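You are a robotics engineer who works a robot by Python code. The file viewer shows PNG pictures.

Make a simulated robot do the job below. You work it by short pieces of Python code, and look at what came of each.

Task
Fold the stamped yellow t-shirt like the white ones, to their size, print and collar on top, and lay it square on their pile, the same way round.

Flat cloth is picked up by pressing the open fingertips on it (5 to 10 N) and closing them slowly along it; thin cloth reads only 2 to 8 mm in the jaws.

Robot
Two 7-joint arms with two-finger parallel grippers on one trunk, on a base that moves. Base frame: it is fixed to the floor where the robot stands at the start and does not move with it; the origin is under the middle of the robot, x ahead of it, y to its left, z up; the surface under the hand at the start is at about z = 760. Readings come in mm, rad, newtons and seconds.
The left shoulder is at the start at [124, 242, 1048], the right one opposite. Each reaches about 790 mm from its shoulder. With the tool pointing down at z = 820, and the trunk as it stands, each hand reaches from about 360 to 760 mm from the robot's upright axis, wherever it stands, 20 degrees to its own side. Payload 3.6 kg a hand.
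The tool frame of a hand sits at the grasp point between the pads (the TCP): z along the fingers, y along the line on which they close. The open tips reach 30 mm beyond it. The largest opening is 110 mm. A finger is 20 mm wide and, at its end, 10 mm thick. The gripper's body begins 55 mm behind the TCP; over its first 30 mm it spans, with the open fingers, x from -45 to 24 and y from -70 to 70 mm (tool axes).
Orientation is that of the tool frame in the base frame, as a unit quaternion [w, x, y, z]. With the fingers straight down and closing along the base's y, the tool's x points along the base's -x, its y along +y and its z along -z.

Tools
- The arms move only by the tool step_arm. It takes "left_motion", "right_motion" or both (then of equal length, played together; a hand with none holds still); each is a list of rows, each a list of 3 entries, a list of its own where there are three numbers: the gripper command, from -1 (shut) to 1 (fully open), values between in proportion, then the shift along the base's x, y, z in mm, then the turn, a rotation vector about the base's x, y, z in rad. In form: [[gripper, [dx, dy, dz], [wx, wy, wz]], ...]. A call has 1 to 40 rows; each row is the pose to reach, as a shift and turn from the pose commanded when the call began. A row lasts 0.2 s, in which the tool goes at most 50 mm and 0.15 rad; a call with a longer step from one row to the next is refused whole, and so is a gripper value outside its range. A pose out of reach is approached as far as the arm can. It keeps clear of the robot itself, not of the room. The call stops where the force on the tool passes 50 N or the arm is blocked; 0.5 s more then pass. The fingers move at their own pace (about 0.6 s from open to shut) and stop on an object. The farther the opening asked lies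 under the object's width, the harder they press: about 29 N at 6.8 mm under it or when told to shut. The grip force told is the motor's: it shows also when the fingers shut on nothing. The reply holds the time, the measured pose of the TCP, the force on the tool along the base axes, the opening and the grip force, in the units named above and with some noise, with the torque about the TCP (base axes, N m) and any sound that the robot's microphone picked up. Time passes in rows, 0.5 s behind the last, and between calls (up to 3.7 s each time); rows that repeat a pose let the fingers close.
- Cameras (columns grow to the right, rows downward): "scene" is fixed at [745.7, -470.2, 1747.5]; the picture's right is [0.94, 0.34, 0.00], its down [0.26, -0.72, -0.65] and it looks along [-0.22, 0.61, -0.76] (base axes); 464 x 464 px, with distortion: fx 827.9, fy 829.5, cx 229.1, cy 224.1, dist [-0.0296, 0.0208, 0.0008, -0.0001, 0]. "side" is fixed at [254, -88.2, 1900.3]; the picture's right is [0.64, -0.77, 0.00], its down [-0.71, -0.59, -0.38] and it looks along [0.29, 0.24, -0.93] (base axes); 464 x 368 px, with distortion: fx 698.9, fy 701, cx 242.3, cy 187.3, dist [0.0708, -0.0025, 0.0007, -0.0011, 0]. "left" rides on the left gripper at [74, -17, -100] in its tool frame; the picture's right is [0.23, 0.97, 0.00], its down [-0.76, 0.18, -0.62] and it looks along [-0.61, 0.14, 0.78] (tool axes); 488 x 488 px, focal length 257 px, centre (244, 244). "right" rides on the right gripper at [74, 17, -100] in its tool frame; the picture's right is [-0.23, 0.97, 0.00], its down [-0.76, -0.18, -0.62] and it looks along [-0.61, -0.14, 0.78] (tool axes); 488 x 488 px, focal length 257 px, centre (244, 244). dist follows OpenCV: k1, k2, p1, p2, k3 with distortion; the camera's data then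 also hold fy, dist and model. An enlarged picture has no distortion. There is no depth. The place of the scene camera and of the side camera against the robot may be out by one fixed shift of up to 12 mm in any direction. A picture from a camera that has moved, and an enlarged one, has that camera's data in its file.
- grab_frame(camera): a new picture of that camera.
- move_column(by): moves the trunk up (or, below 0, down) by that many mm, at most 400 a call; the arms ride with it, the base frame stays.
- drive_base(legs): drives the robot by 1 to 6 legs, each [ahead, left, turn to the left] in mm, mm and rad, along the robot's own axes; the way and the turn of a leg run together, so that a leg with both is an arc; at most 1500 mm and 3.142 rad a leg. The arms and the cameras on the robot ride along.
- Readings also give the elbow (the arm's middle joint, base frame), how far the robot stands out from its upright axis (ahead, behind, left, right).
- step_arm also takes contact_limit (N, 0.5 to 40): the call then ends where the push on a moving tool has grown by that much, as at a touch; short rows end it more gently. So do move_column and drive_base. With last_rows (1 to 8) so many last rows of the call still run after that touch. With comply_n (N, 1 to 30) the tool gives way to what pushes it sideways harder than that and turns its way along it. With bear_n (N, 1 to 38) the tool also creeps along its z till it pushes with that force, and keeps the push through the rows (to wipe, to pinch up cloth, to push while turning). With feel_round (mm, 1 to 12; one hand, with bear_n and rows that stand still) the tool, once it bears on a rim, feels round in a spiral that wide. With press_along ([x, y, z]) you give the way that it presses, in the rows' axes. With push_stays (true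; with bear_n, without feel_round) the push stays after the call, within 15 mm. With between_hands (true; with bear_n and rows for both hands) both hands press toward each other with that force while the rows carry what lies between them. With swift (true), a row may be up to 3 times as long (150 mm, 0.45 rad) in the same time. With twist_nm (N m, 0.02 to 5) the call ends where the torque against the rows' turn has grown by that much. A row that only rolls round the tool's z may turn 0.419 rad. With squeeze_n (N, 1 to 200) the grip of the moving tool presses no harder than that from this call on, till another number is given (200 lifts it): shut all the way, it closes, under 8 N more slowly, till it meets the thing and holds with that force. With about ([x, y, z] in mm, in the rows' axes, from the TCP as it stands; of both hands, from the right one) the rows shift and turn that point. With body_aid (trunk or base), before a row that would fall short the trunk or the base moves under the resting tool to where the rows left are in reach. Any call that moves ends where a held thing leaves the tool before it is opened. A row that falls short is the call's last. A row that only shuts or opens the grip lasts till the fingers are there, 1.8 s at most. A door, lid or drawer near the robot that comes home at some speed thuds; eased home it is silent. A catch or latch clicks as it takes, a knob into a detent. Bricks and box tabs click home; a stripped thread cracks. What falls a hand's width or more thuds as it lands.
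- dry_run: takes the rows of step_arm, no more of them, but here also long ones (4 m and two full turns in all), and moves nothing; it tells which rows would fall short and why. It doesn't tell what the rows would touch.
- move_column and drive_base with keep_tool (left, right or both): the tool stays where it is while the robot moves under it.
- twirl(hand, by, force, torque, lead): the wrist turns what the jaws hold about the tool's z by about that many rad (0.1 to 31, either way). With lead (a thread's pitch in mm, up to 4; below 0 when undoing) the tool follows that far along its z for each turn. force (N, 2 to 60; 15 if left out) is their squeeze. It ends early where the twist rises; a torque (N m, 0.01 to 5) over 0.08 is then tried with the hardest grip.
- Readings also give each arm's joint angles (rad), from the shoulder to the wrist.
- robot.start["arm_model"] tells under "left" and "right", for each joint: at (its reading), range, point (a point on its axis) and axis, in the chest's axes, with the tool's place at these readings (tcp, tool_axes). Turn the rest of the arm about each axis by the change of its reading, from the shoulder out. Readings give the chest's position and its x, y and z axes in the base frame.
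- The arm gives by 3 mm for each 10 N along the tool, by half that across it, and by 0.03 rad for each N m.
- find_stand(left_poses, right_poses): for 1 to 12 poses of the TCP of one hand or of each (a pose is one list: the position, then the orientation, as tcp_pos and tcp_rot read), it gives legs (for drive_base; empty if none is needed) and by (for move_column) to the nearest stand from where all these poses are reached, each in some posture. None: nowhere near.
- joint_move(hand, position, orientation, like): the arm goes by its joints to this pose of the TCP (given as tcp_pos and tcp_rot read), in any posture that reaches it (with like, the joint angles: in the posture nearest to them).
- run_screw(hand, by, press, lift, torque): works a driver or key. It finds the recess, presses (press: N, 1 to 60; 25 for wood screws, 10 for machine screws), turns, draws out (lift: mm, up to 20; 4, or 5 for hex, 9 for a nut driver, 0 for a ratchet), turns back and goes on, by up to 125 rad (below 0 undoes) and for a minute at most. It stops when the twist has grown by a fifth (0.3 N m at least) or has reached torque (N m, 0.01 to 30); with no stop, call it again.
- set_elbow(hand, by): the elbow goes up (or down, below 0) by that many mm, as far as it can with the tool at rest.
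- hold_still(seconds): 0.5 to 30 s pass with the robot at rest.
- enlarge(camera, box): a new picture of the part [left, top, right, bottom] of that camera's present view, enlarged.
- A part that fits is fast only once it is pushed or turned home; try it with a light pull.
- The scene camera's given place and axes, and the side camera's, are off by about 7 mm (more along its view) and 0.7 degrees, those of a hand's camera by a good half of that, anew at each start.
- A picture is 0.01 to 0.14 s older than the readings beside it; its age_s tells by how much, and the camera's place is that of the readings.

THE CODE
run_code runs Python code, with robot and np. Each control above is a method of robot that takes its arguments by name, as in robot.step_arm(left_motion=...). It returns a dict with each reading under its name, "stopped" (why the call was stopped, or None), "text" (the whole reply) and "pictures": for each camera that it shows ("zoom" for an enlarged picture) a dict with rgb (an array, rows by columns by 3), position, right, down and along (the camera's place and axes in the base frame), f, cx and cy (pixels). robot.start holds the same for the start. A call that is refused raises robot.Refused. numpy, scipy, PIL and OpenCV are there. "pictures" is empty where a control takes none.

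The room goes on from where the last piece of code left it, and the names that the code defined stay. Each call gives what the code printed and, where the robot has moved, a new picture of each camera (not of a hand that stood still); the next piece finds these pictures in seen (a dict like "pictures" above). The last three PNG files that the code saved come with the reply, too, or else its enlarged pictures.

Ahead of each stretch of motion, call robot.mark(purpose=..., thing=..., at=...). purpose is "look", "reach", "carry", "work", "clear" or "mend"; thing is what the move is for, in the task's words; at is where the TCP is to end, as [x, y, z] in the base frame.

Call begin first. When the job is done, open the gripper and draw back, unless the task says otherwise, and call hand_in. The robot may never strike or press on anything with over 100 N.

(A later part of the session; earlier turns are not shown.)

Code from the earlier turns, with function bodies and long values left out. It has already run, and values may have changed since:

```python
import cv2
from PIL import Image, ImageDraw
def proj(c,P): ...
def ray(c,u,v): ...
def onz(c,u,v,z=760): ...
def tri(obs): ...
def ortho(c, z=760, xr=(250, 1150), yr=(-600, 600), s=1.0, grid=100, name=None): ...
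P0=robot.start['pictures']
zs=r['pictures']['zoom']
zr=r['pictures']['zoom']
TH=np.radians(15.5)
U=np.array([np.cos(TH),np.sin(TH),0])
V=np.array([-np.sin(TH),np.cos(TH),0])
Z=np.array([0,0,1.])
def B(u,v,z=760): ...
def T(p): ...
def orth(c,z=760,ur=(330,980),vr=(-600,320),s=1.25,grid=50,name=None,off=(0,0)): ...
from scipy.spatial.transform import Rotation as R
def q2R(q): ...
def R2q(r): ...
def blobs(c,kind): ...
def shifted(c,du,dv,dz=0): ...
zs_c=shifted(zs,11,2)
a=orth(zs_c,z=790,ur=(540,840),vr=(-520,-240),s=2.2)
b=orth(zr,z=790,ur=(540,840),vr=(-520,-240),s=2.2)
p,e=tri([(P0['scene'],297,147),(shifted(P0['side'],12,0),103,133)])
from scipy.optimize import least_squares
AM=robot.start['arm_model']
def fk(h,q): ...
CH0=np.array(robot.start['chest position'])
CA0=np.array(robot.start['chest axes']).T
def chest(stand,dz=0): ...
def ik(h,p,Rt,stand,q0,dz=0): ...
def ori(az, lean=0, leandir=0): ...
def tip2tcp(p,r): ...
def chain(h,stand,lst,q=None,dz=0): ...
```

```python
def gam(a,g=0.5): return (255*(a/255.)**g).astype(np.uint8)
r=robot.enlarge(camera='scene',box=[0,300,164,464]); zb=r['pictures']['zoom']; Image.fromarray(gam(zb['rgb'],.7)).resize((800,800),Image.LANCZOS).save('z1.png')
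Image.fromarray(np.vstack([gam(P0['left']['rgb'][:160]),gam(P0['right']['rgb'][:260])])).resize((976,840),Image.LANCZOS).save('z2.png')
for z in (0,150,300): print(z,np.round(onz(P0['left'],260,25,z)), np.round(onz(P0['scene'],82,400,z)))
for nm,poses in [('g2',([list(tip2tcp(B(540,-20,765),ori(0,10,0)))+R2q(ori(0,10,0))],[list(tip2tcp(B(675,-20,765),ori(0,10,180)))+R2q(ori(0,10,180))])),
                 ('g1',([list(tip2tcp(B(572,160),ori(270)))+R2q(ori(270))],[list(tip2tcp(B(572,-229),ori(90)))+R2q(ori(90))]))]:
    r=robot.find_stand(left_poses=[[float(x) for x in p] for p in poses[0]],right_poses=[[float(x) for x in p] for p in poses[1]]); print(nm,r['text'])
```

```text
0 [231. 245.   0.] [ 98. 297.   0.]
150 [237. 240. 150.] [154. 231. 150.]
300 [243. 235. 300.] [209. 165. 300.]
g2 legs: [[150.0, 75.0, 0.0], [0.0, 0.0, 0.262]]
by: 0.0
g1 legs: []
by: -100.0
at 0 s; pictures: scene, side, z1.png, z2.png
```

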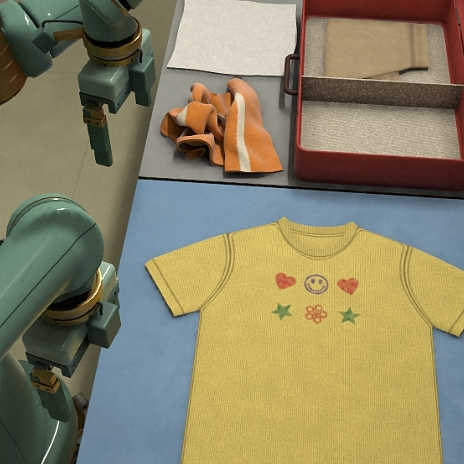

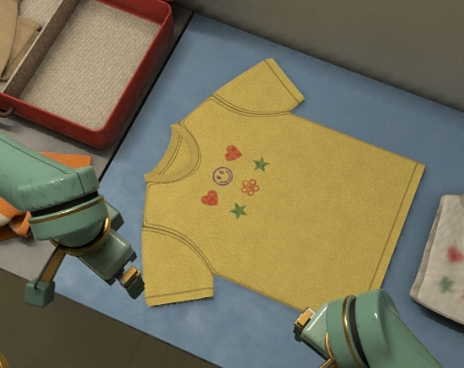

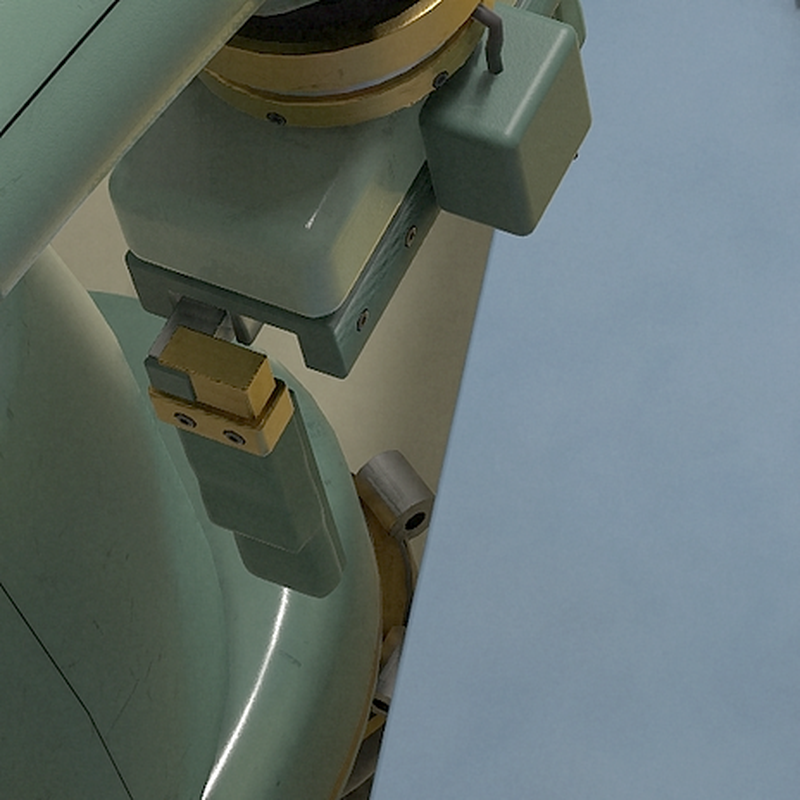

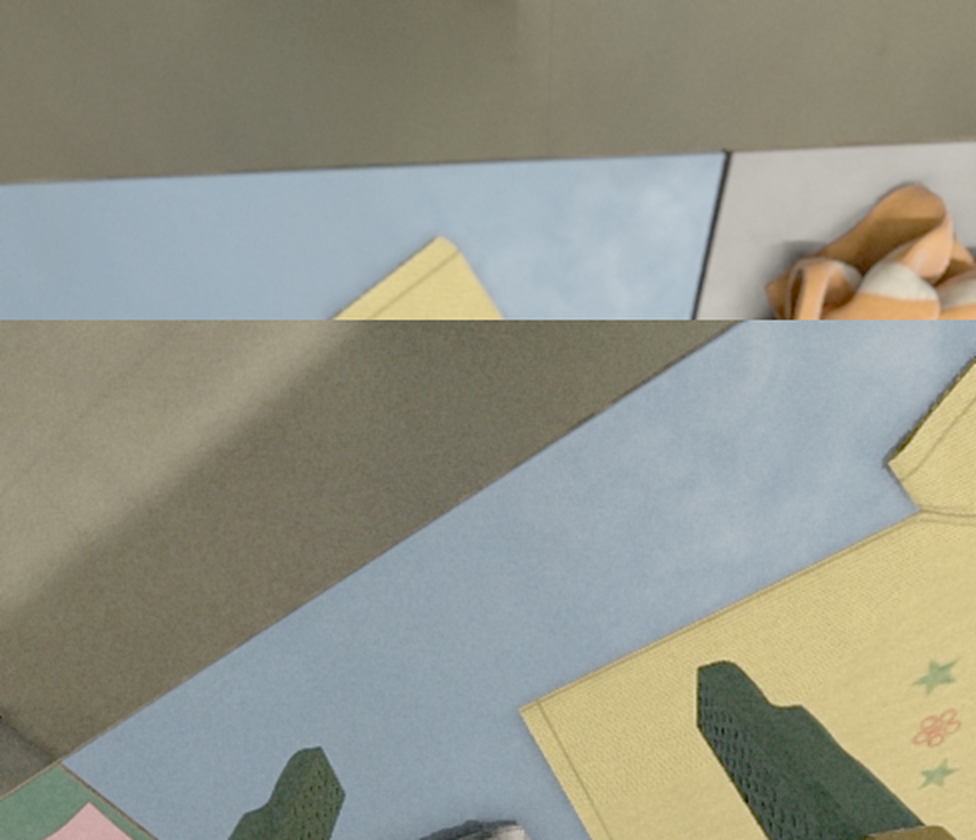

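```python
for stand in [(60,-20,0),(60,-40,8)]:
    print(stand)
    ql=chain('left',stand,[('mid',B(480,170,900),ori(225)),('grasp',B(572,160),ori(270)),('lift',B(500,160,1115),ori(270,10,0)),('out',B(680,160,930),ori(270,10,0)),('down',B(520,160,772),ori(270,30,0)),
      ('g2',B(520,-20,765),ori(0,10,0)),('lift2',B(520,-20,1020),ori(0,10,0)),('turn',B(650,-200,1050),ori(-45,25,-20),(60,-200,0)),('over',B(800,-308,1030),ori(-90,35,0),(60,-378,0)),('lay',B(600,-308,800),ori(-90,35,0),(60,-378,0))])
    qr=chain('right',stand,[('mid',B(520,-230,900),ori(135)),('grasp',B(572,-229),ori(90)),('lift',B(500,-229,1115),ori(90,10,0)),('out',B(680,-229,930),ori(90,10,0)),('down',B(520,-229,772),ori(90,30,0)),
      ('g2',B(655,-20,765),ori(0,8,180)),('lift2',B(655,-20,1020),ori(0,8,180)),('turn',B(750,-300,1050),ori(-45,25,20),(60,-200,0)),('over',B(800,-448,1030),ori(-90,35,0),(60,-378,0)),('lay',B(600,-448,800),ori(-90,35,0),(60,-378,0))])
```

```text
(60, -20, 0)
left mid [ 1.78  0.85 -1.2   2.26 -2.28  2.33 -1.8 ] err 0.0 elbow [ 410.  439. 1039.]
left grasp [ 1.41  0.7  -1.21  1.89 -2.62  2.14 -1.21] err 0.0 elbow [418. 403. 945.]
left lift [ 2.37  0.69 -1.2   1.88 -2.29  2.74 -1.41] err 0.0 elbow [ 404.  401. 1181.]
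left out [ 1.88  0.58 -1.28  1.54 -2.5   2.21 -1.43] err 0.0 elbow [ 460.  369. 1061.]
left down [ 2.09  0.76 -2.2   2.46 -2.81  1.52 -0.12] err 5.1 elbow [ 424.  419. 1086.]
left g2 [ 1.67  0.25 -1.59  1.93 -2.58  1.94  1.05] err 0.0 elbow [487. 269. 987.]
left lift2 [ 2.2   0.21 -1.31  1.76 -2.2   2.3   0.76] err 0.0 elbow [ 476.  258. 1156.]
left turn [ 2.23  0.25 -1.4   1.51 -2.21  1.94 -0.13] err 0.0 elbow [ 471.   92. 1163.]
left over [ 2.21  0.2  -1.62  1.09 -2.24  1.63 -1.14] err 0.0 elbow [ 477. -103. 1153.]
left lay [ 1.92  0.44 -1.86  2.12 -2.81  1.72 -0.28] err 0.0 elbow [ 478.  -28. 1055.]
right mid [ 2.22  0.9  -1.74  2.12 -1.93  1.89 -1.76] err 0.0 elbow [ 389. -488. 1118.]
right grasp [ 1.82  0.81 -1.74  1.91 -2.17  1.67 -0.97] err 0.0 elbow [ 419. -469. 1033.]
right lift [ 2.65  0.82 -1.55  1.89 -1.9   2.36 -1.29] err 0.0 elbow [ 350. -469. 1214.]
right out [ 2.14  0.67 -1.67  1.55 -2.08  1.87 -1.29] err 0.0 elbow [ 438. -432. 1117.]
right down [ 2.04  0.92 -2.14  2.46 -2.81  1.51 -0.27] err 9.8 elbow [ 393. -494. 1069.]
right g2 [ 1.73  0.01 -1.56  0.95 -2.2   1.93  0.31] err 0.0 elbow [ 493. -235. 1007.]
right lift2 [ 2.26 -0.12 -1.66  0.63 -2.07  2.44 -0.14] err 0.0 elbow [ 468. -196. 1162.]
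right turn [ 2.07  0.32 -1.21  1.18 -2.45  2.04  0.94] err 0.0 elbow [ 480. -515. 1119.]
right over [ 1.97  0.15 -1.15  1.09 -2.81  1.96  1.74] err 0.0 elbow [ 493. -641. 1092.]
right lay [ 1.92  0.44 -1.86  2.12 -2.81  1.72  2.86] err 0.0 elbow [ 478. -728. 1055.]
(60, -40, 8)
left mid [ 1.81  0.7  -1.26  2.13 -2.3   2.31 -1.9 ] err 0.0 elbow [ 378.  430. 1043.]
left grasp [ 1.47  0.53 -1.26  1.74 -2.63  2.14 -1.31] err 0.0 elbow [393. 385. 946.]
left lift [ 2.33  0.56 -1.19  1.77 -2.31  2.68 -1.49] err 0.0 elbow [ 372.  391. 1182.]
left out [ 1.89  0.37 -1.28  1.35 -2.51  2.18 -1.53] err 0.0 elbow [ 435.  344. 1064.]
left down [ 1.93  0.71 -1.99  2.37 -2.81  1.55 -0.32] err 0.1 elbow [ 376.  433. 1053.]
left g2 [ 1.57  0.12 -1.5   1.83 -2.72  2.06  0.83] err 0.0 elbow [445. 266. 958.]
left lift2 [ 2.12  0.06 -1.23  1.65 -2.37  2.41  0.57] err 0.0 elbow [ 448.  250. 1137.]
left turn [ 2.15  0.24 -1.3   1.51 -2.35  2.05 -0.2 ] err 0.0 elbow [ 479.   88. 1144.]
left over [ 2.16  0.2  -1.51  1.09 -2.37  1.7  -1.19] err 0.0 elbow [ 482. -103. 1139.]
left lay [ 1.92  0.44 -1.86  2.12 -2.81  1.72 -0.28] err 0.0 elbow [ 478.  -28. 1055.]
right mid [ 2.25  1.08 -1.74  2.24 -1.96  1.94 -1.69] err 0.0 elbow [ 413. -499. 1108.]
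right grasp [ 1.83  1.   -1.76  2.04 -2.19  1.66 -0.88] err 0.0 elbow [ 441. -481. 1036.]
right lift [ 2.73  0.94 -1.59  1.99 -1.92  2.45 -1.25] err 0.0 elbow [ 382. -477. 1205.]
right out [ 2.19  0.87 -1.7   1.71 -2.1   1.89 -1.21] err 0.0 elbow [ 458. -450. 1116.]
right down [ 2.21  0.95 -2.35  2.46 -2.71  1.43 -0.15] err 34.9 elbow [ 441. -475. 1096.]
right g2 [ 1.82  0.22 -1.72  1.17 -1.98  1.77  0.53] err 0.0 elbow [ 529. -259. 1029.]
right lift2 [ 2.32  0.13 -1.76  0.94 -1.85  2.28  0.14] err 0.0 elbow [ 499. -234. 1179.]
right turn [ 2.21  0.35 -1.46  1.18 -2.14  1.83  1.06] err 0.0 elbow [ 468. -523. 1152.]
right over [ 2.11  0.19 -1.43  1.09 -2.47  1.76  1.91] err 0.0 elbow [ 485. -652. 1128.]
right lay [ 1.92  0.44 -1.86  2.12 -2.81  1.72  2.86] err 0.0 elbow [ 478. -728. 1055.]
at 0 s; pictures: none, as the robot has not moved
```

```python
last=robot.start
def keep(r):
    global last; last=r
    s='t %.1f stop %s'%(r['time'],r['stopped'])
    for h in ('left','right'):
        if h+'_tcp_pos' in r:
            rr=q2R(r[h+'_tcp_rot']); tip=np.array(r[h+'_tcp_pos'])+30*rr.as_matrix()[:,2]
            s+='\n %s tip %s zdir %s F %s open %.1f grip %.0f q %s'%(h,np.round(T(tip),1),np.round(T(rr.as_matrix()[:,2]),2),np.round(T(r[h+'_force']),1),r[h+'_opening'],r[h+'_gripper_force'],np.round(r[h+'_joint angles'],2))
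    print(s); return r
tgt=B(50,-15,0)[:2]-np.array([0.6,-3.2]); dth=TH-0.002
a=R.from_euler('z',-(dth/2+0.002)).apply([*tgt,0])
robot.mark(purpose='reach',thing='yellow t-shirt',at=[float(x) for x in B(572,160,790)])
r=keep(robot.drive_base(legs=[[float(a[0]),float(a[1]),float(dth)]])); print(r['text'])
```

```text
t 1.6 stop None
 left tip [ 399.3  210.5 1008.8] zdir [ 0. -0. -1.] F [ 0.  -0.2 -0.3] open 109.8 grip 0 q [ 2.16  0.99 -1.13  2.34 -1.9   2.46 -2.59]
 right tip [ 494.1 -104.8  965.8] zdir [-0.01  0.   -1.  ] F [ 0.1 -0.2 -0.1] open 109.8 grip 0 q [ 2.33  0.53 -1.64  1.97 -1.74  1.91 -2.33]
time: 1.6
left_tcp_pos: [328.4, 309.7, 1038.8]
left_tcp_rot: [0.002, -0.135, 0.991, -0.002]
left_force: [0.1, -0.2, -0.3]
left_moment: [0.02, 0.02, 0.0]
left_opening: 109.8
left_gripper_force: 0.2
left_joint angles: [2.162, 0.988, -1.134, 2.342, -1.902, 2.457, -2.588]
left_elbow: [217.1, 553.0, 1116.9]
right_tcp_pos: [504.3, 31.1, 995.8]
right_tcp_rot: [-0.003, -0.137, 0.991, 0.0]
right_force: [0.2, -0.2, -0.1]
right_moment: [0.03, 0.01, 0.0]
right_opening: 109.8
right_gripper_force: 0.0
right_joint angles: [2.334, 0.529, -1.641, 1.974, -1.744, 1.908, -2.332]
right_elbow: [514.9, -258.9, 1173.9]
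trunk travel left (down, up): [-167.0, 596.0]
robot x, y, heading: [50.3, 2.7, 0.272]
stands out: [500.0, 310.0, 560.0, 430.0]
chest position: [152.8, 30.2, 1053.6]
chest axes: [[0.9226, 0.2522, -0.2919], [-0.2637, 0.9646, -0.0001], [0.2815, 0.0771, 0.9565]]
at 2 s; pictures: scene, right, left, side
```

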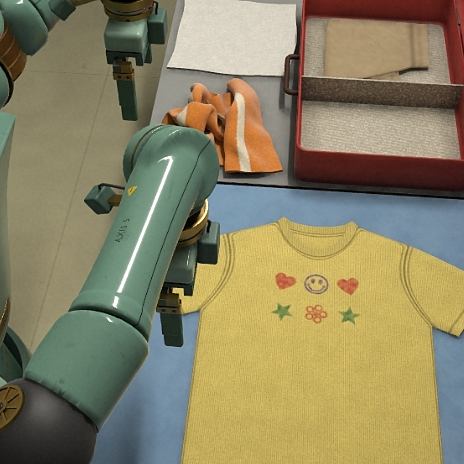

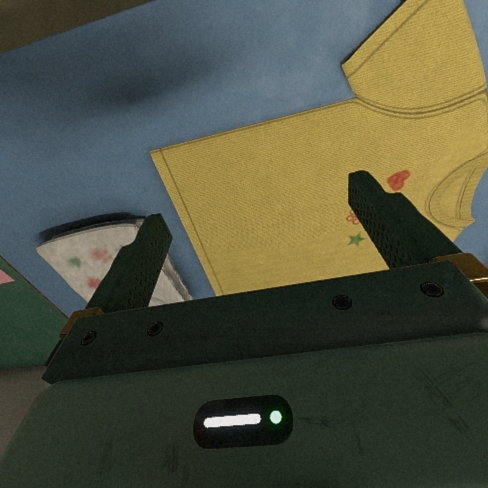

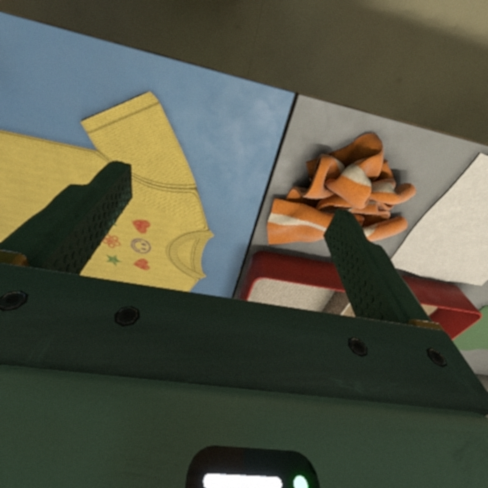

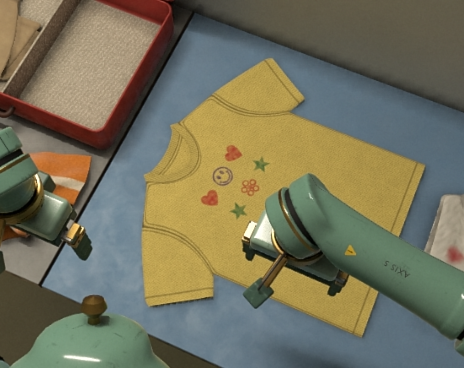

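```python
P1=dict(seen)
r=robot.enlarge(camera='right',box=[20,180,220,330]); zr1=r['pictures']['zoom']; Image.fromarray(zr1['rgb']).save('z1.png')
a=orth(zr1,z=788,ur=(540,840),vr=(-520,-240),s=2.2);b=orth(P1['right'],z=762,ur=(340,840),vr=(-520,240),s=1.32)
Image.fromarray(np.hstack([a,b])).save('pile.png')
from scipy.interpolate import PchipInterpolator
from scipy.spatial.transform import Slerp
def pose(h,r=None):
    r=r or last; rr=q2R(r[h+'_tcp_rot']); return np.array(r[h+'_tcp_pos'],float),rr
def tipT(h,r=None):
    p,rr=pose(h,r); return T(p+30*rr.as_matrix()[:,2])
def g_of(o): return float(np.clip(o/55.-1,-1,1))
GR={'left':110.,'right':110.}
def make(wps,speed=170.,wspeed=0.6,n=None,ease=True,hold=0):
    """wps: hand -> list of (tip(u,v,z), Rotation or None, opening or None); smooth path from the present pose"""
    K=len(next(iter(wps.values()))); data={}; seg=np.zeros(K)
    for h,l in wps.items():
        p0,r0=pose(h); tips=[tipT(h)]; rs=[r0]; gs=[GR[h]]
        for t,rr,g in l:
            tips.append(np.array(t,float)); rs.append(rs[-1] if rr is None else rr); gs.append(gs[-1] if g is None else g)
        data[h]=(p0,r0,np.array(tips),rs,gs)
        for k in range(K):
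            seg[k]=max(seg[k],np.linalg.norm(tips[k+1]-tips[k])/speed,(rs[k+1]*rs[k].inv()).magnitude()/wspeed,1e-3)
    ts=np.r_[0,np.cumsum(seg)]
    if n is None: n=int(np.ceil(ts[-1]/0.2))+(2 if ease else 0)
    if ease and n>3:
        w=np.ones(n); w[0]=w[-1]=.35; w[1]=min(w[1],.75); w[-2]=min(w[-2],.75); s=np.cumsum(w)/w.sum()*ts[-1]
    else: s=np.arange(1,n+1)/n*ts[-1]
    s=np.minimum(s,ts[-1]); out={}
    for h,(p0,r0,tips,rs,gs) in data.items():
        tp=PchipInterpolator(ts,tips)(s); sl=Slerp(ts,R.concatenate(rs))(s); gg=np.interp(s,ts,gs); rows=[]
        for i in range(n):
            p=tip2tcp(B(*tp[i]),sl[i]); rows.append([g_of(gg[i]),[float(x) for x in p-p0],[float(x) for x in (sl[i]*r0.inv()).as_rotvec()]])
        rows+= [rows[-1]]*hold
        out[h+'_motion']=rows
    return out,{h:d[4][-1] for h,d in data.items()}
def dry(wps,**k):
    m,_=make(wps,**k); r=robot.dry_run(**m); print(len(next(iter(m.values()))),'rows:',r['text']); return r
def go(wps,opts={},**k):
    m,g=make(wps,**k); r=robot.step_arm(**m,**opts); GR.update(g); return keep(r)
W1={'left':[((520,170,900),ori(235),70),((572,160,805),ori(270),48)],'right':[((555,-200,890),ori(125),70),((572,-229,805),ori(90),48)]}
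dry(W1)
```

```text
16 rows: every row is in reach
at 2 s; pictures: scene, side, z1.png, pile.png
```

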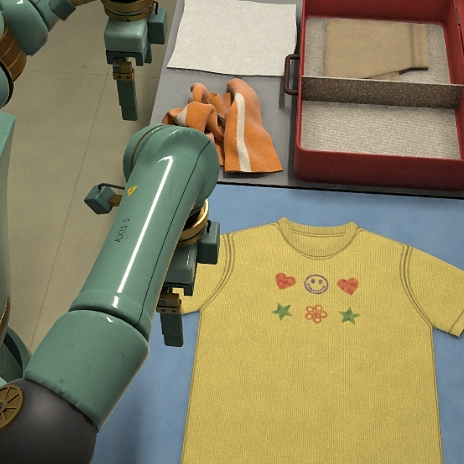

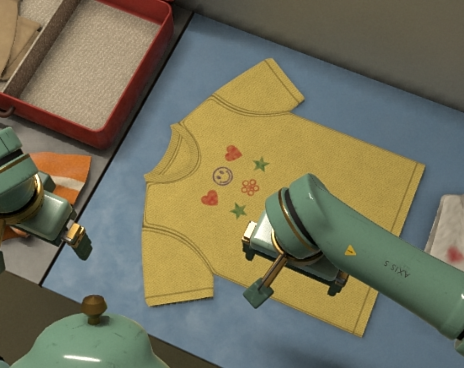

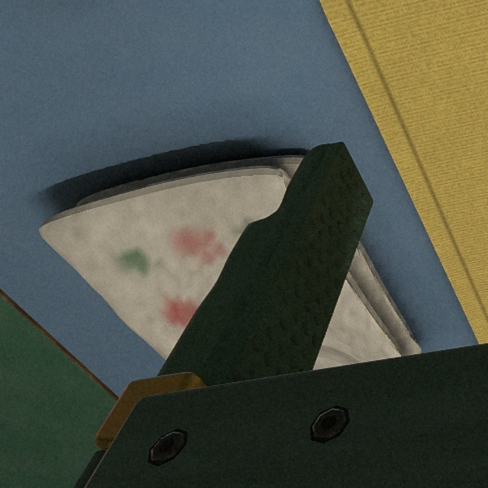

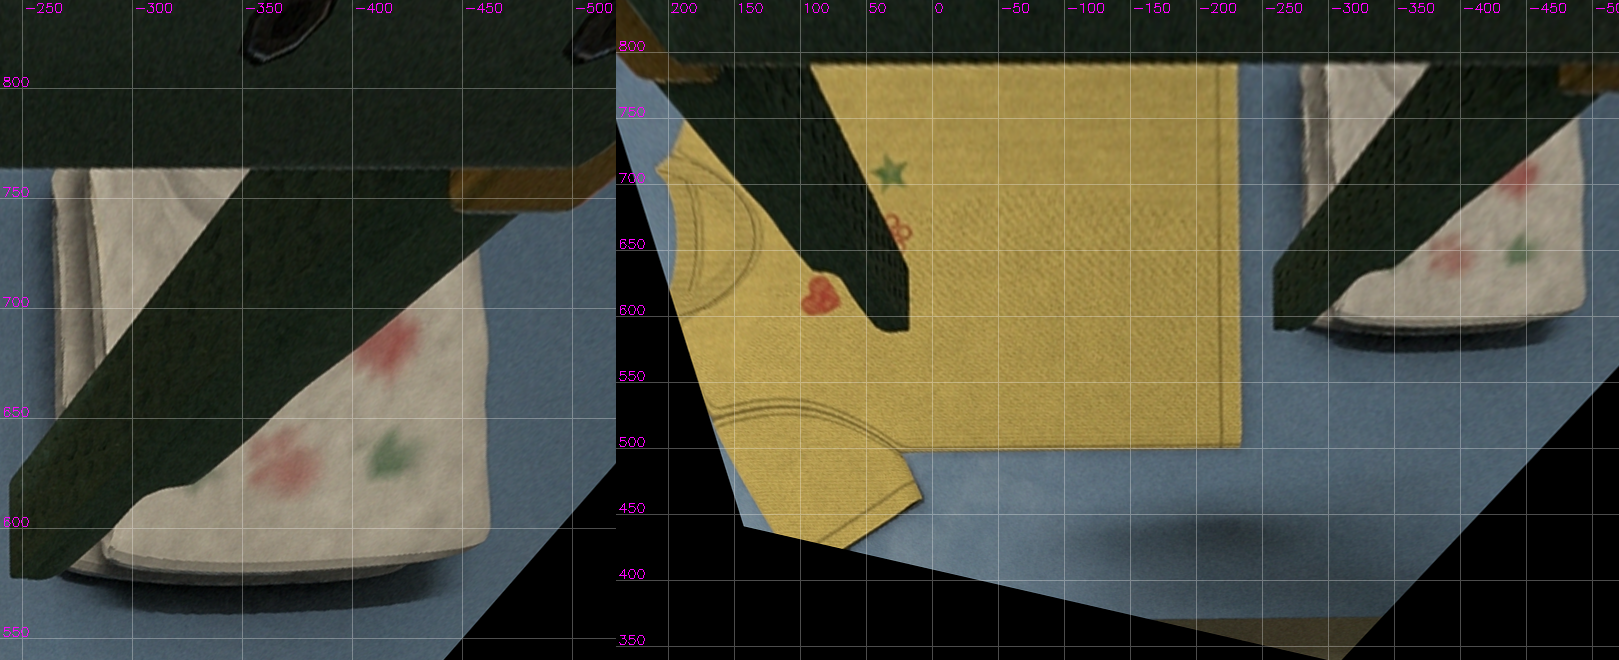

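```python
robot.mark(purpose='reach',thing='yellow t-shirt, near fold line at shoulder and hem',at=[float(x) for x in B(572,160,835)])
W1={'left':[((520,170,900),ori(235),70),((572,160,800),ori(270),48)],'right':[((555,-200,885),ori(125),70),((572,-226,800),ori(90),48)]}
r=go(W1)
pl=robot.grab_frame(camera='left')['pictures']['left']; pr=robot.grab_frame(camera='right')['pictures']['right']
a=orth(pl,z=762,ur=(440,720),vr=(40,280),s=2.5,grid=20);b=orth(pr,z=762,ur=(440,720),vr=(-340,-100),s=2.5,grid=20)
Image.fromarray(np.hstack([a,b])).save('pre.png')
```

```text
t 6.0 stop None
 left tip [571.1 160.  801. ] zdir [-0.  0. -1.] F [-0.1 -0.3  0.2] open 47.9 grip 0 q [ 1.55  0.69 -1.25  1.87 -2.53  2.17 -1.2 ]
 right tip [ 570.8 -226.3  801.4] zdir [-0.  0. -1.] F [-0.1 -0.4 -0.3] open 47.9 grip 0 q [ 1.94  0.81 -1.76  1.89 -2.08  1.72 -1.03]
at 6 s; pictures: scene, right, left, side, pre.png
```

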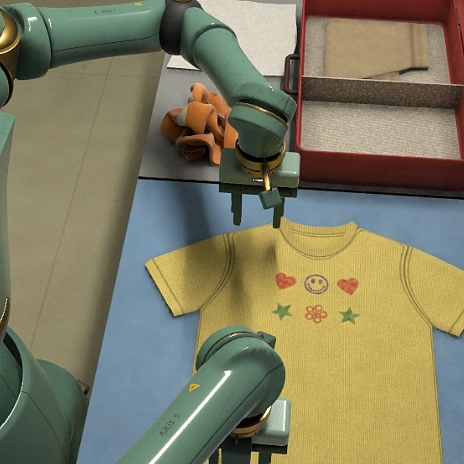

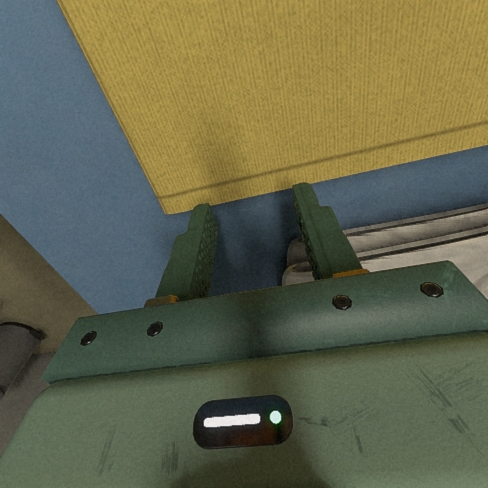

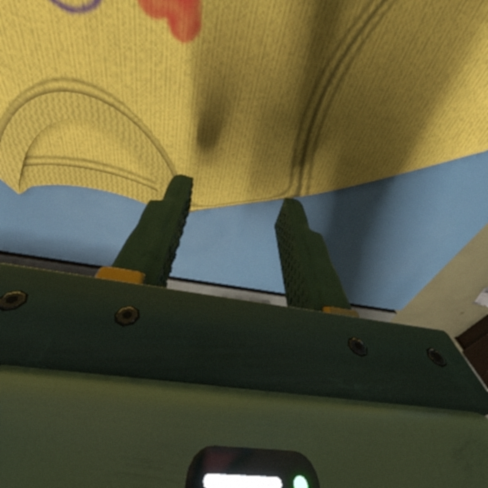

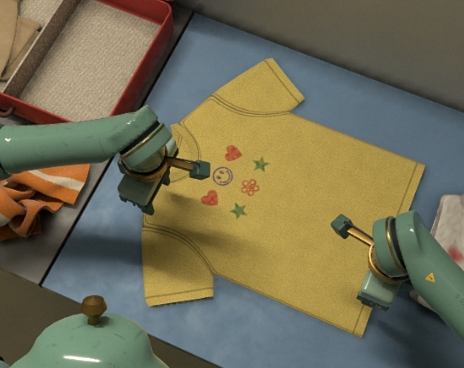

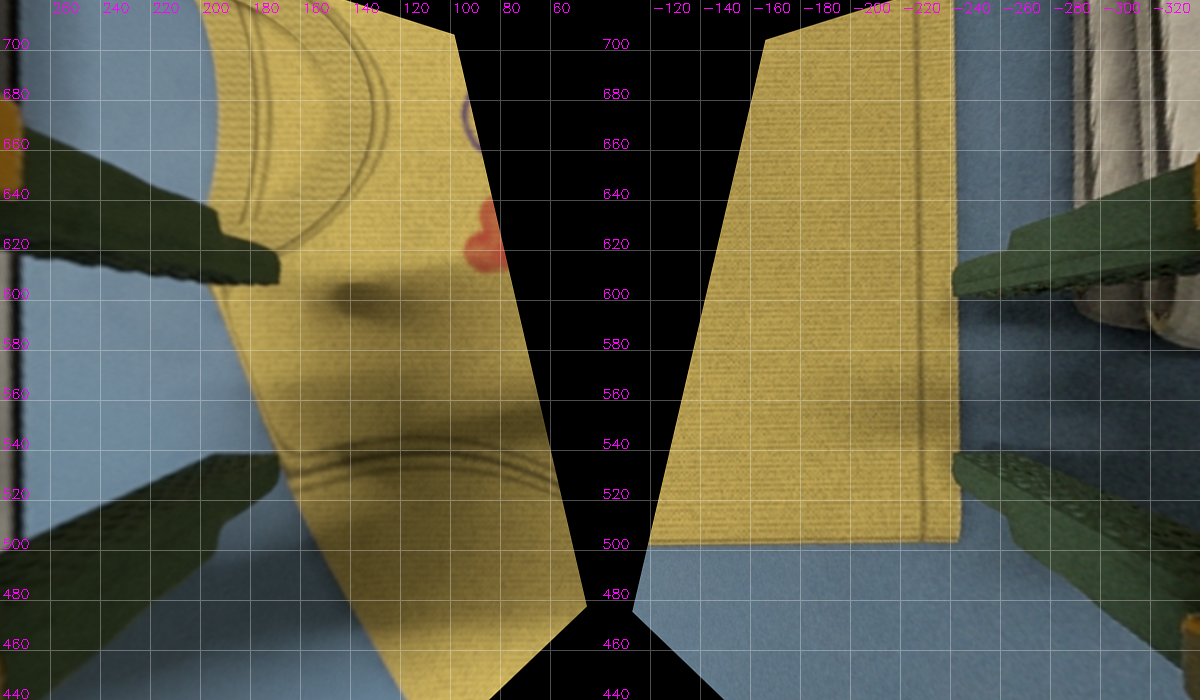

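```python
robot.mark(purpose='reach',thing='yellow t-shirt, near fold line at shoulder and hem',at=[float(x) for x in B(573,161,791)])
r=go({'left':[((573,161,775),ori(270),48),((573,161,755),None,48)],'right':[((573,-225,775),ori(90),48),((573,-225,755),None,48)]},opts=dict(contact_limit=4),speed=40,ease=False)
print(r['text'])
```

```text
t 8.6 stop stopped in row 6 (right hand): the force on the tool changed by as much as was asked; the commanded pose now lies on the row's line, as far along as the tool got
 left tip [573.2 160.6 760.1] zdir [ 0.  0. -1.] F [0.1 0.1 1.6] open 47.9 grip 0 q [ 1.49  0.69 -1.3   1.84 -2.54  2.06 -1.16]
 right tip [ 573.8 -225.3  759.8] zdir [ 0.   -0.01 -1.  ] F [ 0.  -1.   1.5] open 47.9 grip 0 q [ 1.86  0.79 -1.78  1.86 -2.14  1.64 -0.99]
time: 8.6
left_tcp_pos: [509.4, 307.9, 790.1]
left_tcp_rot: [-0.001, 0.796, -0.606, 0.0]
left_force: [0.1, 0.1, 1.6]
left_moment: [0.01, -0.05, 0.0]
left_opening: 47.9
left_gripper_force: 0.0
left_joint angles: [1.487, 0.688, -1.299, 1.845, -2.541, 2.059, -1.159]
left_elbow: [294.8, 501.9, 959.9]
right_tcp_pos: [612.9, -63.6, 789.8]
right_tcp_rot: [0.004, 0.605, 0.797, 0.0]
right_force: [0.3, -1.0, 1.5]
right_moment: [0.09, 0.07, 0.01]
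right_opening: 47.9
right_gripper_force: 0.1
right_joint angles: [1.859, 0.791, -1.778, 1.857, -2.138, 1.641, -0.993]
right_elbow: [518.1, -330.1, 1040.1]
left joints allow a turn about the tool's z of: [2.094, -4.363]
right joints allow a turn about the tool's z of: [4.363, -2.094]
trunk travel left (down, up): [-167.0, 596.0]
robot x, y, heading: [50.2, 2.6, 0.272]
stands out: [580.0, 310.0, 490.0, 510.0]
chest position: [152.6, 30.0, 1053.4]
chest axes: [[0.9227, 0.2518, -0.2919], [-0.2632, 0.9647, 0.0], [0.2816, 0.0768, 0.9565]]
stopped in row 6 (right hand): the force on the tool changed by as much as was asked; the commanded pose now lies on the row's line, as far along as the tool got
at 9 s; pictures: scene, right, left, side
```

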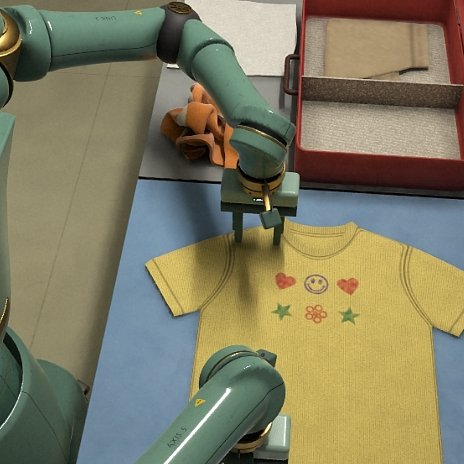

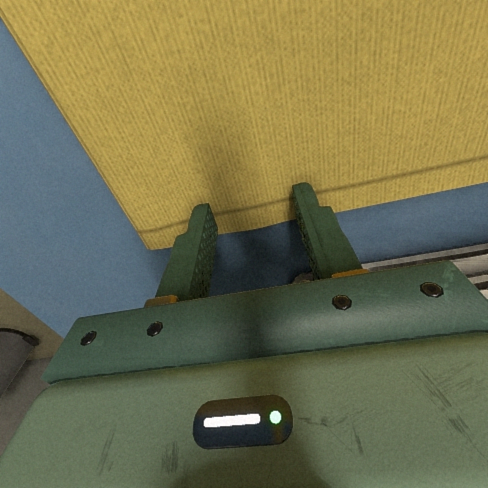

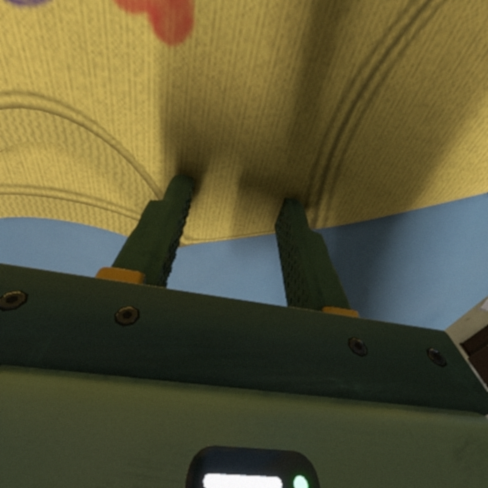

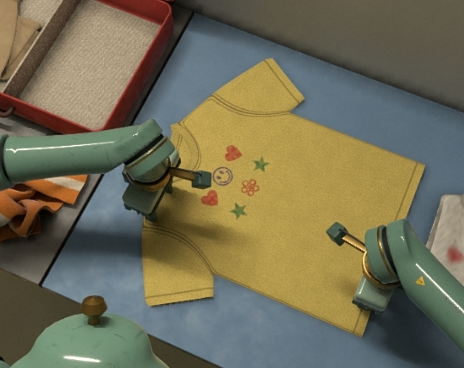

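```python
def pinch(hands,o0,n=7.,steps=8,wait=3):
    os_=[o0]*wait+list(np.linspace(o0,14,steps+1)[1:])+[0,0,0,0]
    rows=[[g_of(o),[0,0,0],[0,0,0]] for o in os_]
    r=robot.step_arm(**{h+'_motion':rows for h in hands},bear_n=n)
    for h in hands: GR[h]=0.
    return keep(r)
def zoom(cam,box,name=None,size=None):
    z=robot.enlarge(camera=cam,box=box)['pictures']['zoom']
    if name:
        im=Image.fromarray(z['rgb'])
        if size: im=im.resize((size,int(size*im.height/im.width)),Image.LANCZOS)
        im.save(name)
    return z
robot.mark(purpose='work',thing='pinch the yellow t-shirt at shoulder and hem',at=[float(x) for x in B(573,161,789)])
r=pinch(['left','right'],48)
zoom('right',[150,120,350,320],'z1.png',700); zoom('left',[140,120,340,320],'z2.png',700);
```

```text
t 13.3 stop None
 left tip [573.1 160.9 759.5] zdir [ 0.01  0.   -1.  ] F [ 1.1 -0.4  7.8] open 3.8 grip 29 q [ 1.48  0.69 -1.3   1.85 -2.54  2.05 -1.14]
 right tip [ 572.8 -224.2  759.1] zdir [ 0.01 -0.   -1.  ] F [-0.7  0.8  7.5] open 3.4 grip 29 q [ 1.85  0.79 -1.78  1.86 -2.14  1.64 -0.99]
at 13 s; pictures: scene, right, left, side, z1.png, z2.png
```

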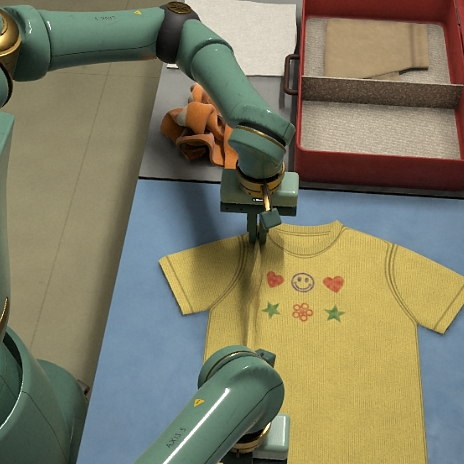

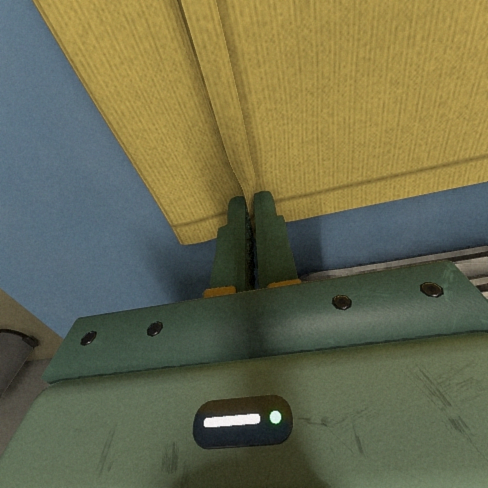

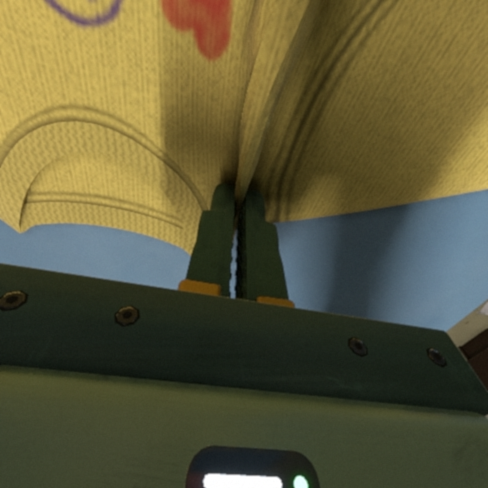

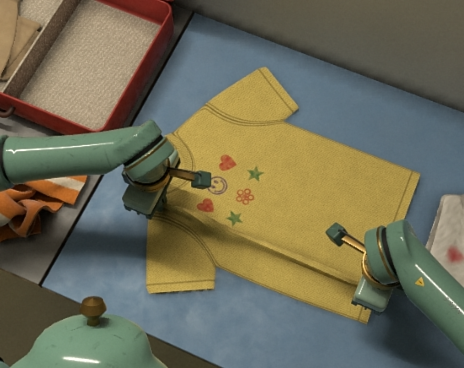

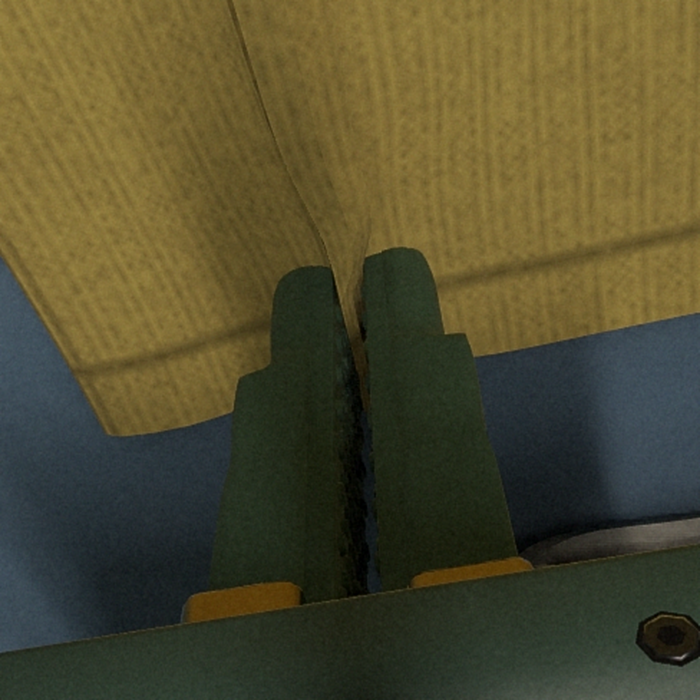

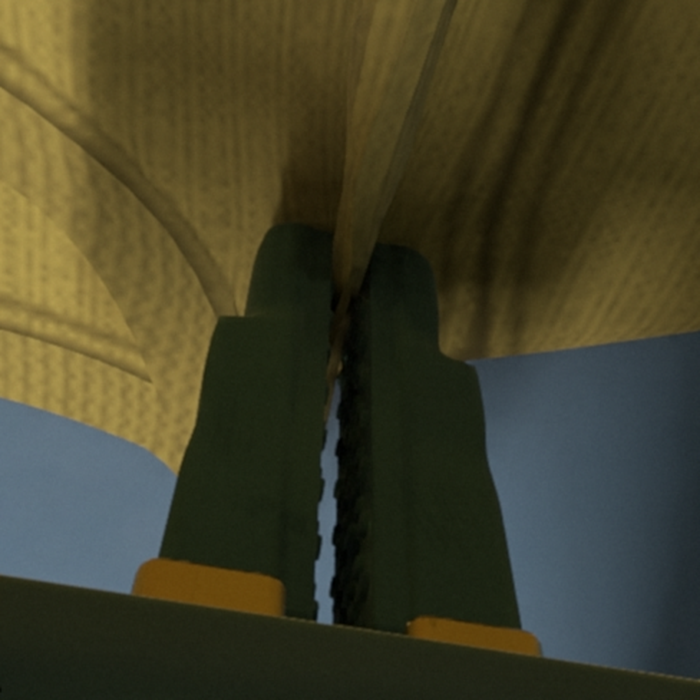

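```python
W={'left':[((570,161.5,850),ori(270,3,0),0),((500,163,1112),ori(270,12,0),0)],'right':[((570,-225,850),ori(90,3,0),0),((500,-226.5,1112),ori(90,12,0),0)]}
d=dry(W,speed=130)
if 'every row' in d['text']:
    robot.mark(purpose='work',thing='fold the sides of the yellow t-shirt under: lift it by the fold line',at=[float(x) for x in B(494,163,1141)])
    r=go(W,speed=130)
```

```text
16 rows: every row is in reach
t 17.1 stop None
 left tip [ 500.1  162.9 1109.2] zdir [ 0.19 -0.   -0.98] F [ 0.3 -0.8 -0.7] open 3.8 grip 29 q [ 2.44  0.71 -1.32  1.88 -2.1   2.51 -1.27]
 right tip [ 500.9 -226.6 1108.6] zdir [ 0.2   0.   -0.98] F [-0.2  0.4 -0.4] open 3.4 grip 29 q [ 2.65  0.83 -1.58  1.9  -1.9   2.3  -1.28]
at 17 s; pictures: scene, right, left, side
```

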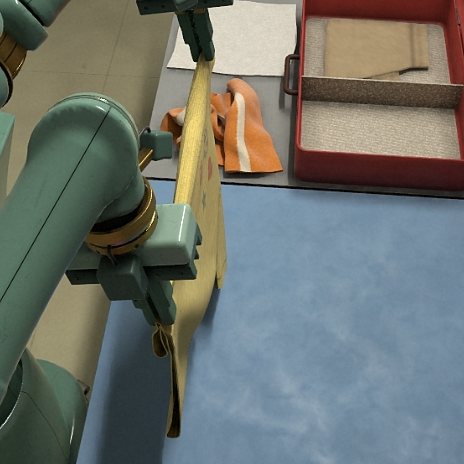

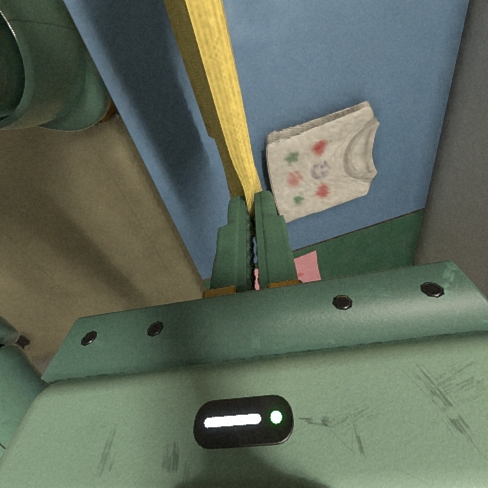

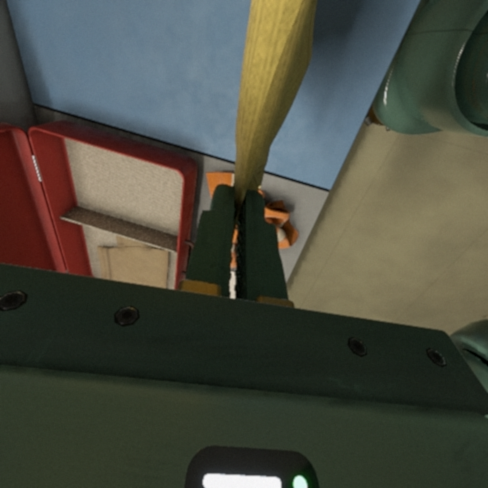

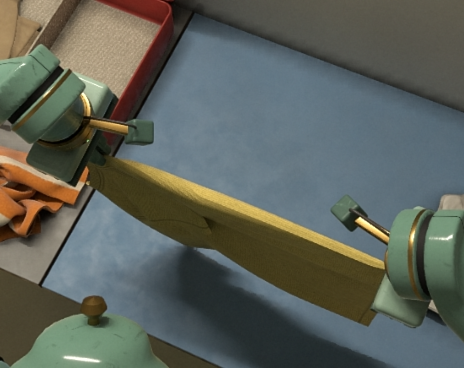

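```python
P2=dict(seen)
zp=zoom('right',[255,90,395,230]); a=orth(zp,z=788,ur=(540,840),vr=(-520,-240),s=2.5,grid=20,name='pile.png')
z1=zoom('scene',[100,230,280,450],'z1.png',800)
z2=zoom('side',[70,120,400,350],'z2.png',900)
```

```text
at 19 s; pictures: pile.png, z1.png, z2.png
```

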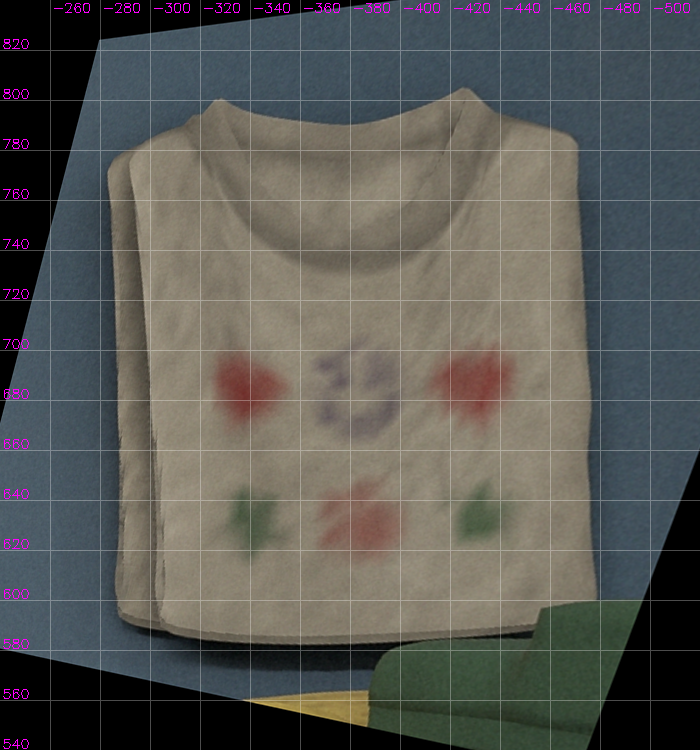

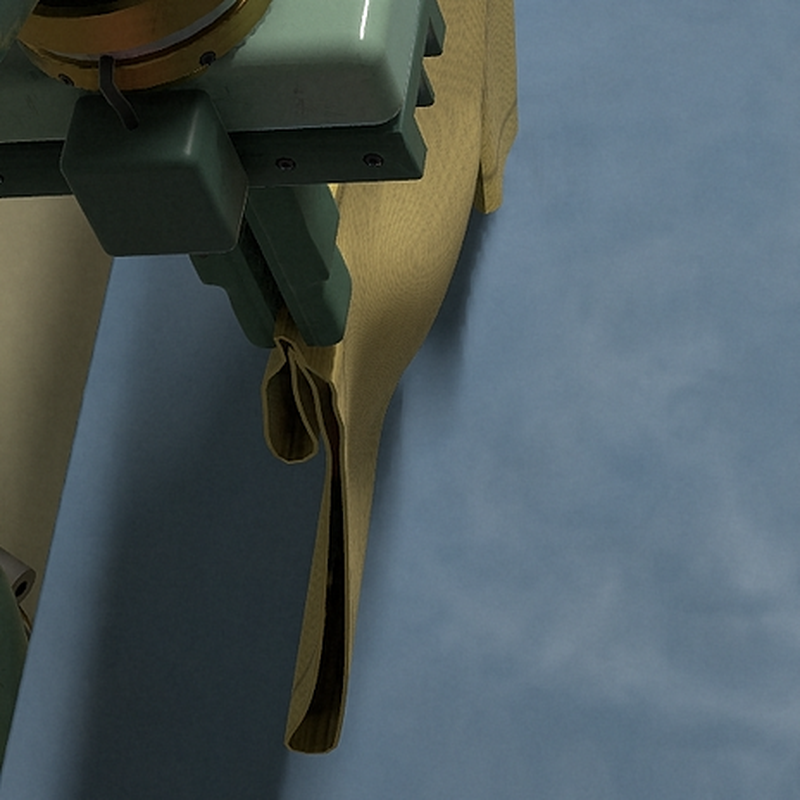

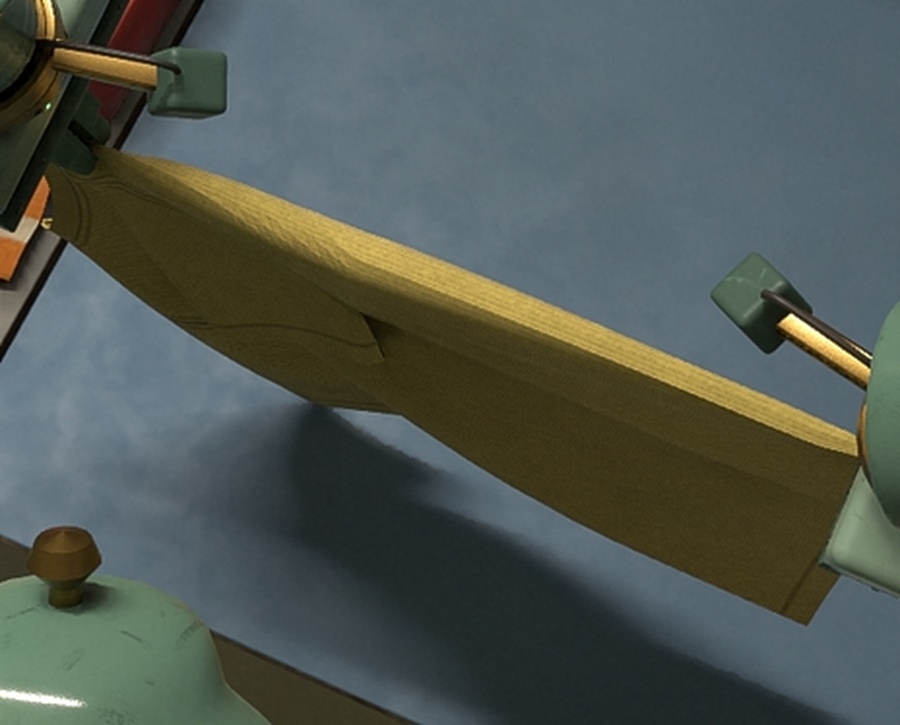

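```python
z3=zoom('scene',[180,200,270,330],'z1.png',700)
z4=zoom('side',[140,210,260,290],'z2.png',900)
def onplane(c,px,py,axis,val):
    d=ray(c,px,py); n={'u':U,'v':V,'z':Z}[axis]; t=(val-c['position']@n)/(d@n); return T(c['position']+t*d)
k=464/900
print('side tip',[np.round(onplane(shifted(z2,12,0),317*k,403*k,'v',v)) for v in (90,95,100)])
k=464/800
print('hem bottom',onplane(z1,312*k,752*k,'v',-243),'flap',onplane(z1,293*k,462*k,'v',-243),'fingers',onplane(z1,290*k,345*k,'v',-234))
print('cuff corner',onplane(z1,490*k,212*k,'v',3))
print(z1['rgb'].shape,z2['rgb'].shape)
```

```text
side tip [array([532.,  90., 689.]), array([538.,  95., 664.]), array([544., 100., 639.])]
hem bottom [ 489.76881218 -243.          890.94530827] flap [ 494.72410837 -243.         1060.96123561] fingers [ 495.43249883 -234.         1103.00577417]
cuff corner [521.60521175   3.         836.97146744]
(464, 464, 3) (374, 464, 3)
at 19 s; pictures: z1.png, z2.png
```

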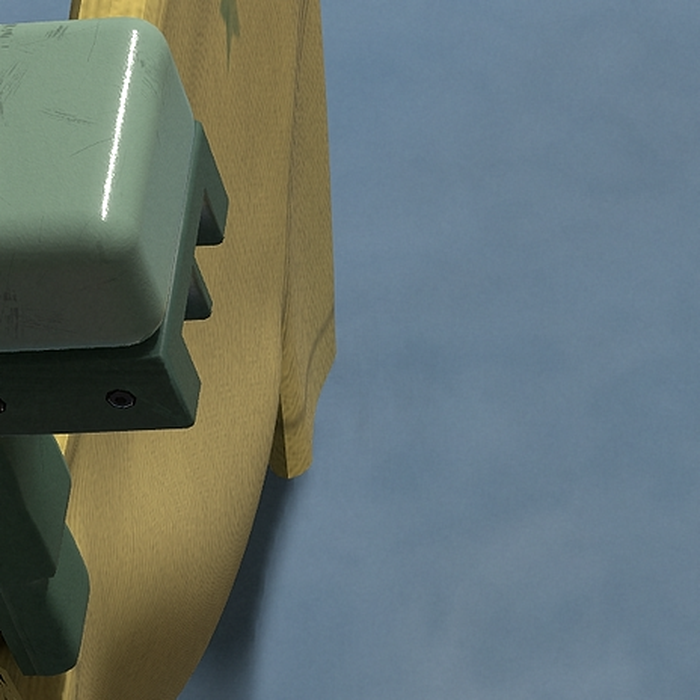

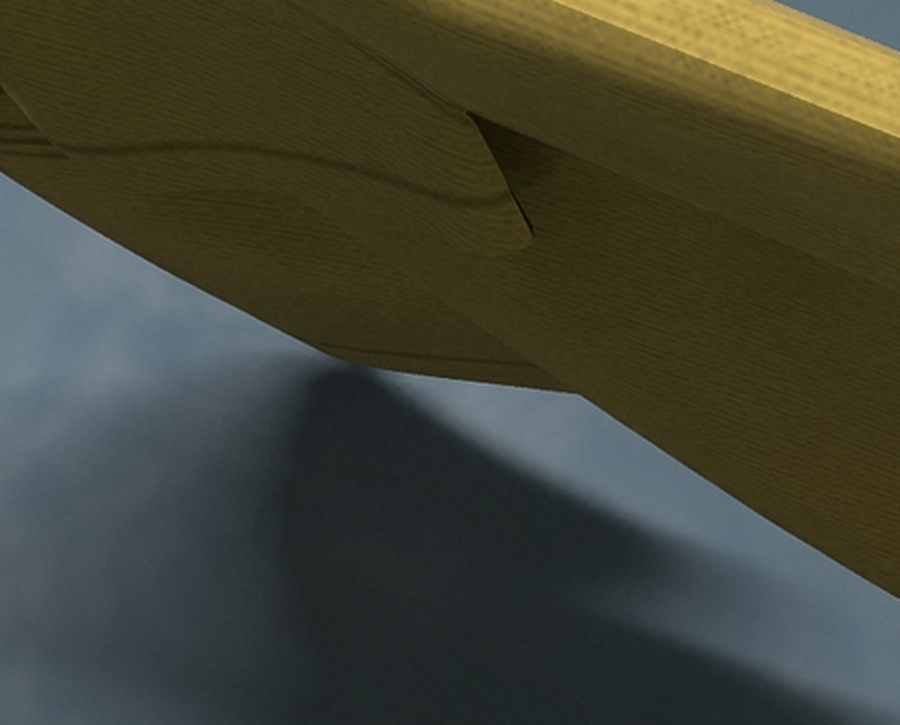

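```python
path=[(528,1106),(620,1020),(712,925)]
W={'left':[((u,163,z),ori(270,12,0),0) for u,z in path],'right':[((u,-226.5,z),ori(90,12,0),0) for u,z in path]}
d=dry(W,speed=110)
if 'every row' in d['text']:
    robot.mark(purpose='work',thing='fold the far side of the yellow t-shirt under',at=[float(x) for x in B(706,163,954)])
    r=go(W,speed=110)
```

```text
16 rows: every row is in reach
t 22.7 stop None
 left tip [711.6 163.4 924.6] zdir [ 0.21  0.   -0.98] F [-0.1 -0.3 -0.4] open 3.8 grip 29 q [ 1.99  0.52 -1.47  1.37 -2.31  1.97 -1.37]
 right tip [ 711.7 -226.5  925. ] zdir [ 0.21  0.   -0.98] F [-0.2  0.1 -1.1] open 3.4 grip 29 q [ 2.13  0.6  -1.7   1.38 -2.06  1.78 -1.35]
at 23 s; pictures: scene, right, left, side
```

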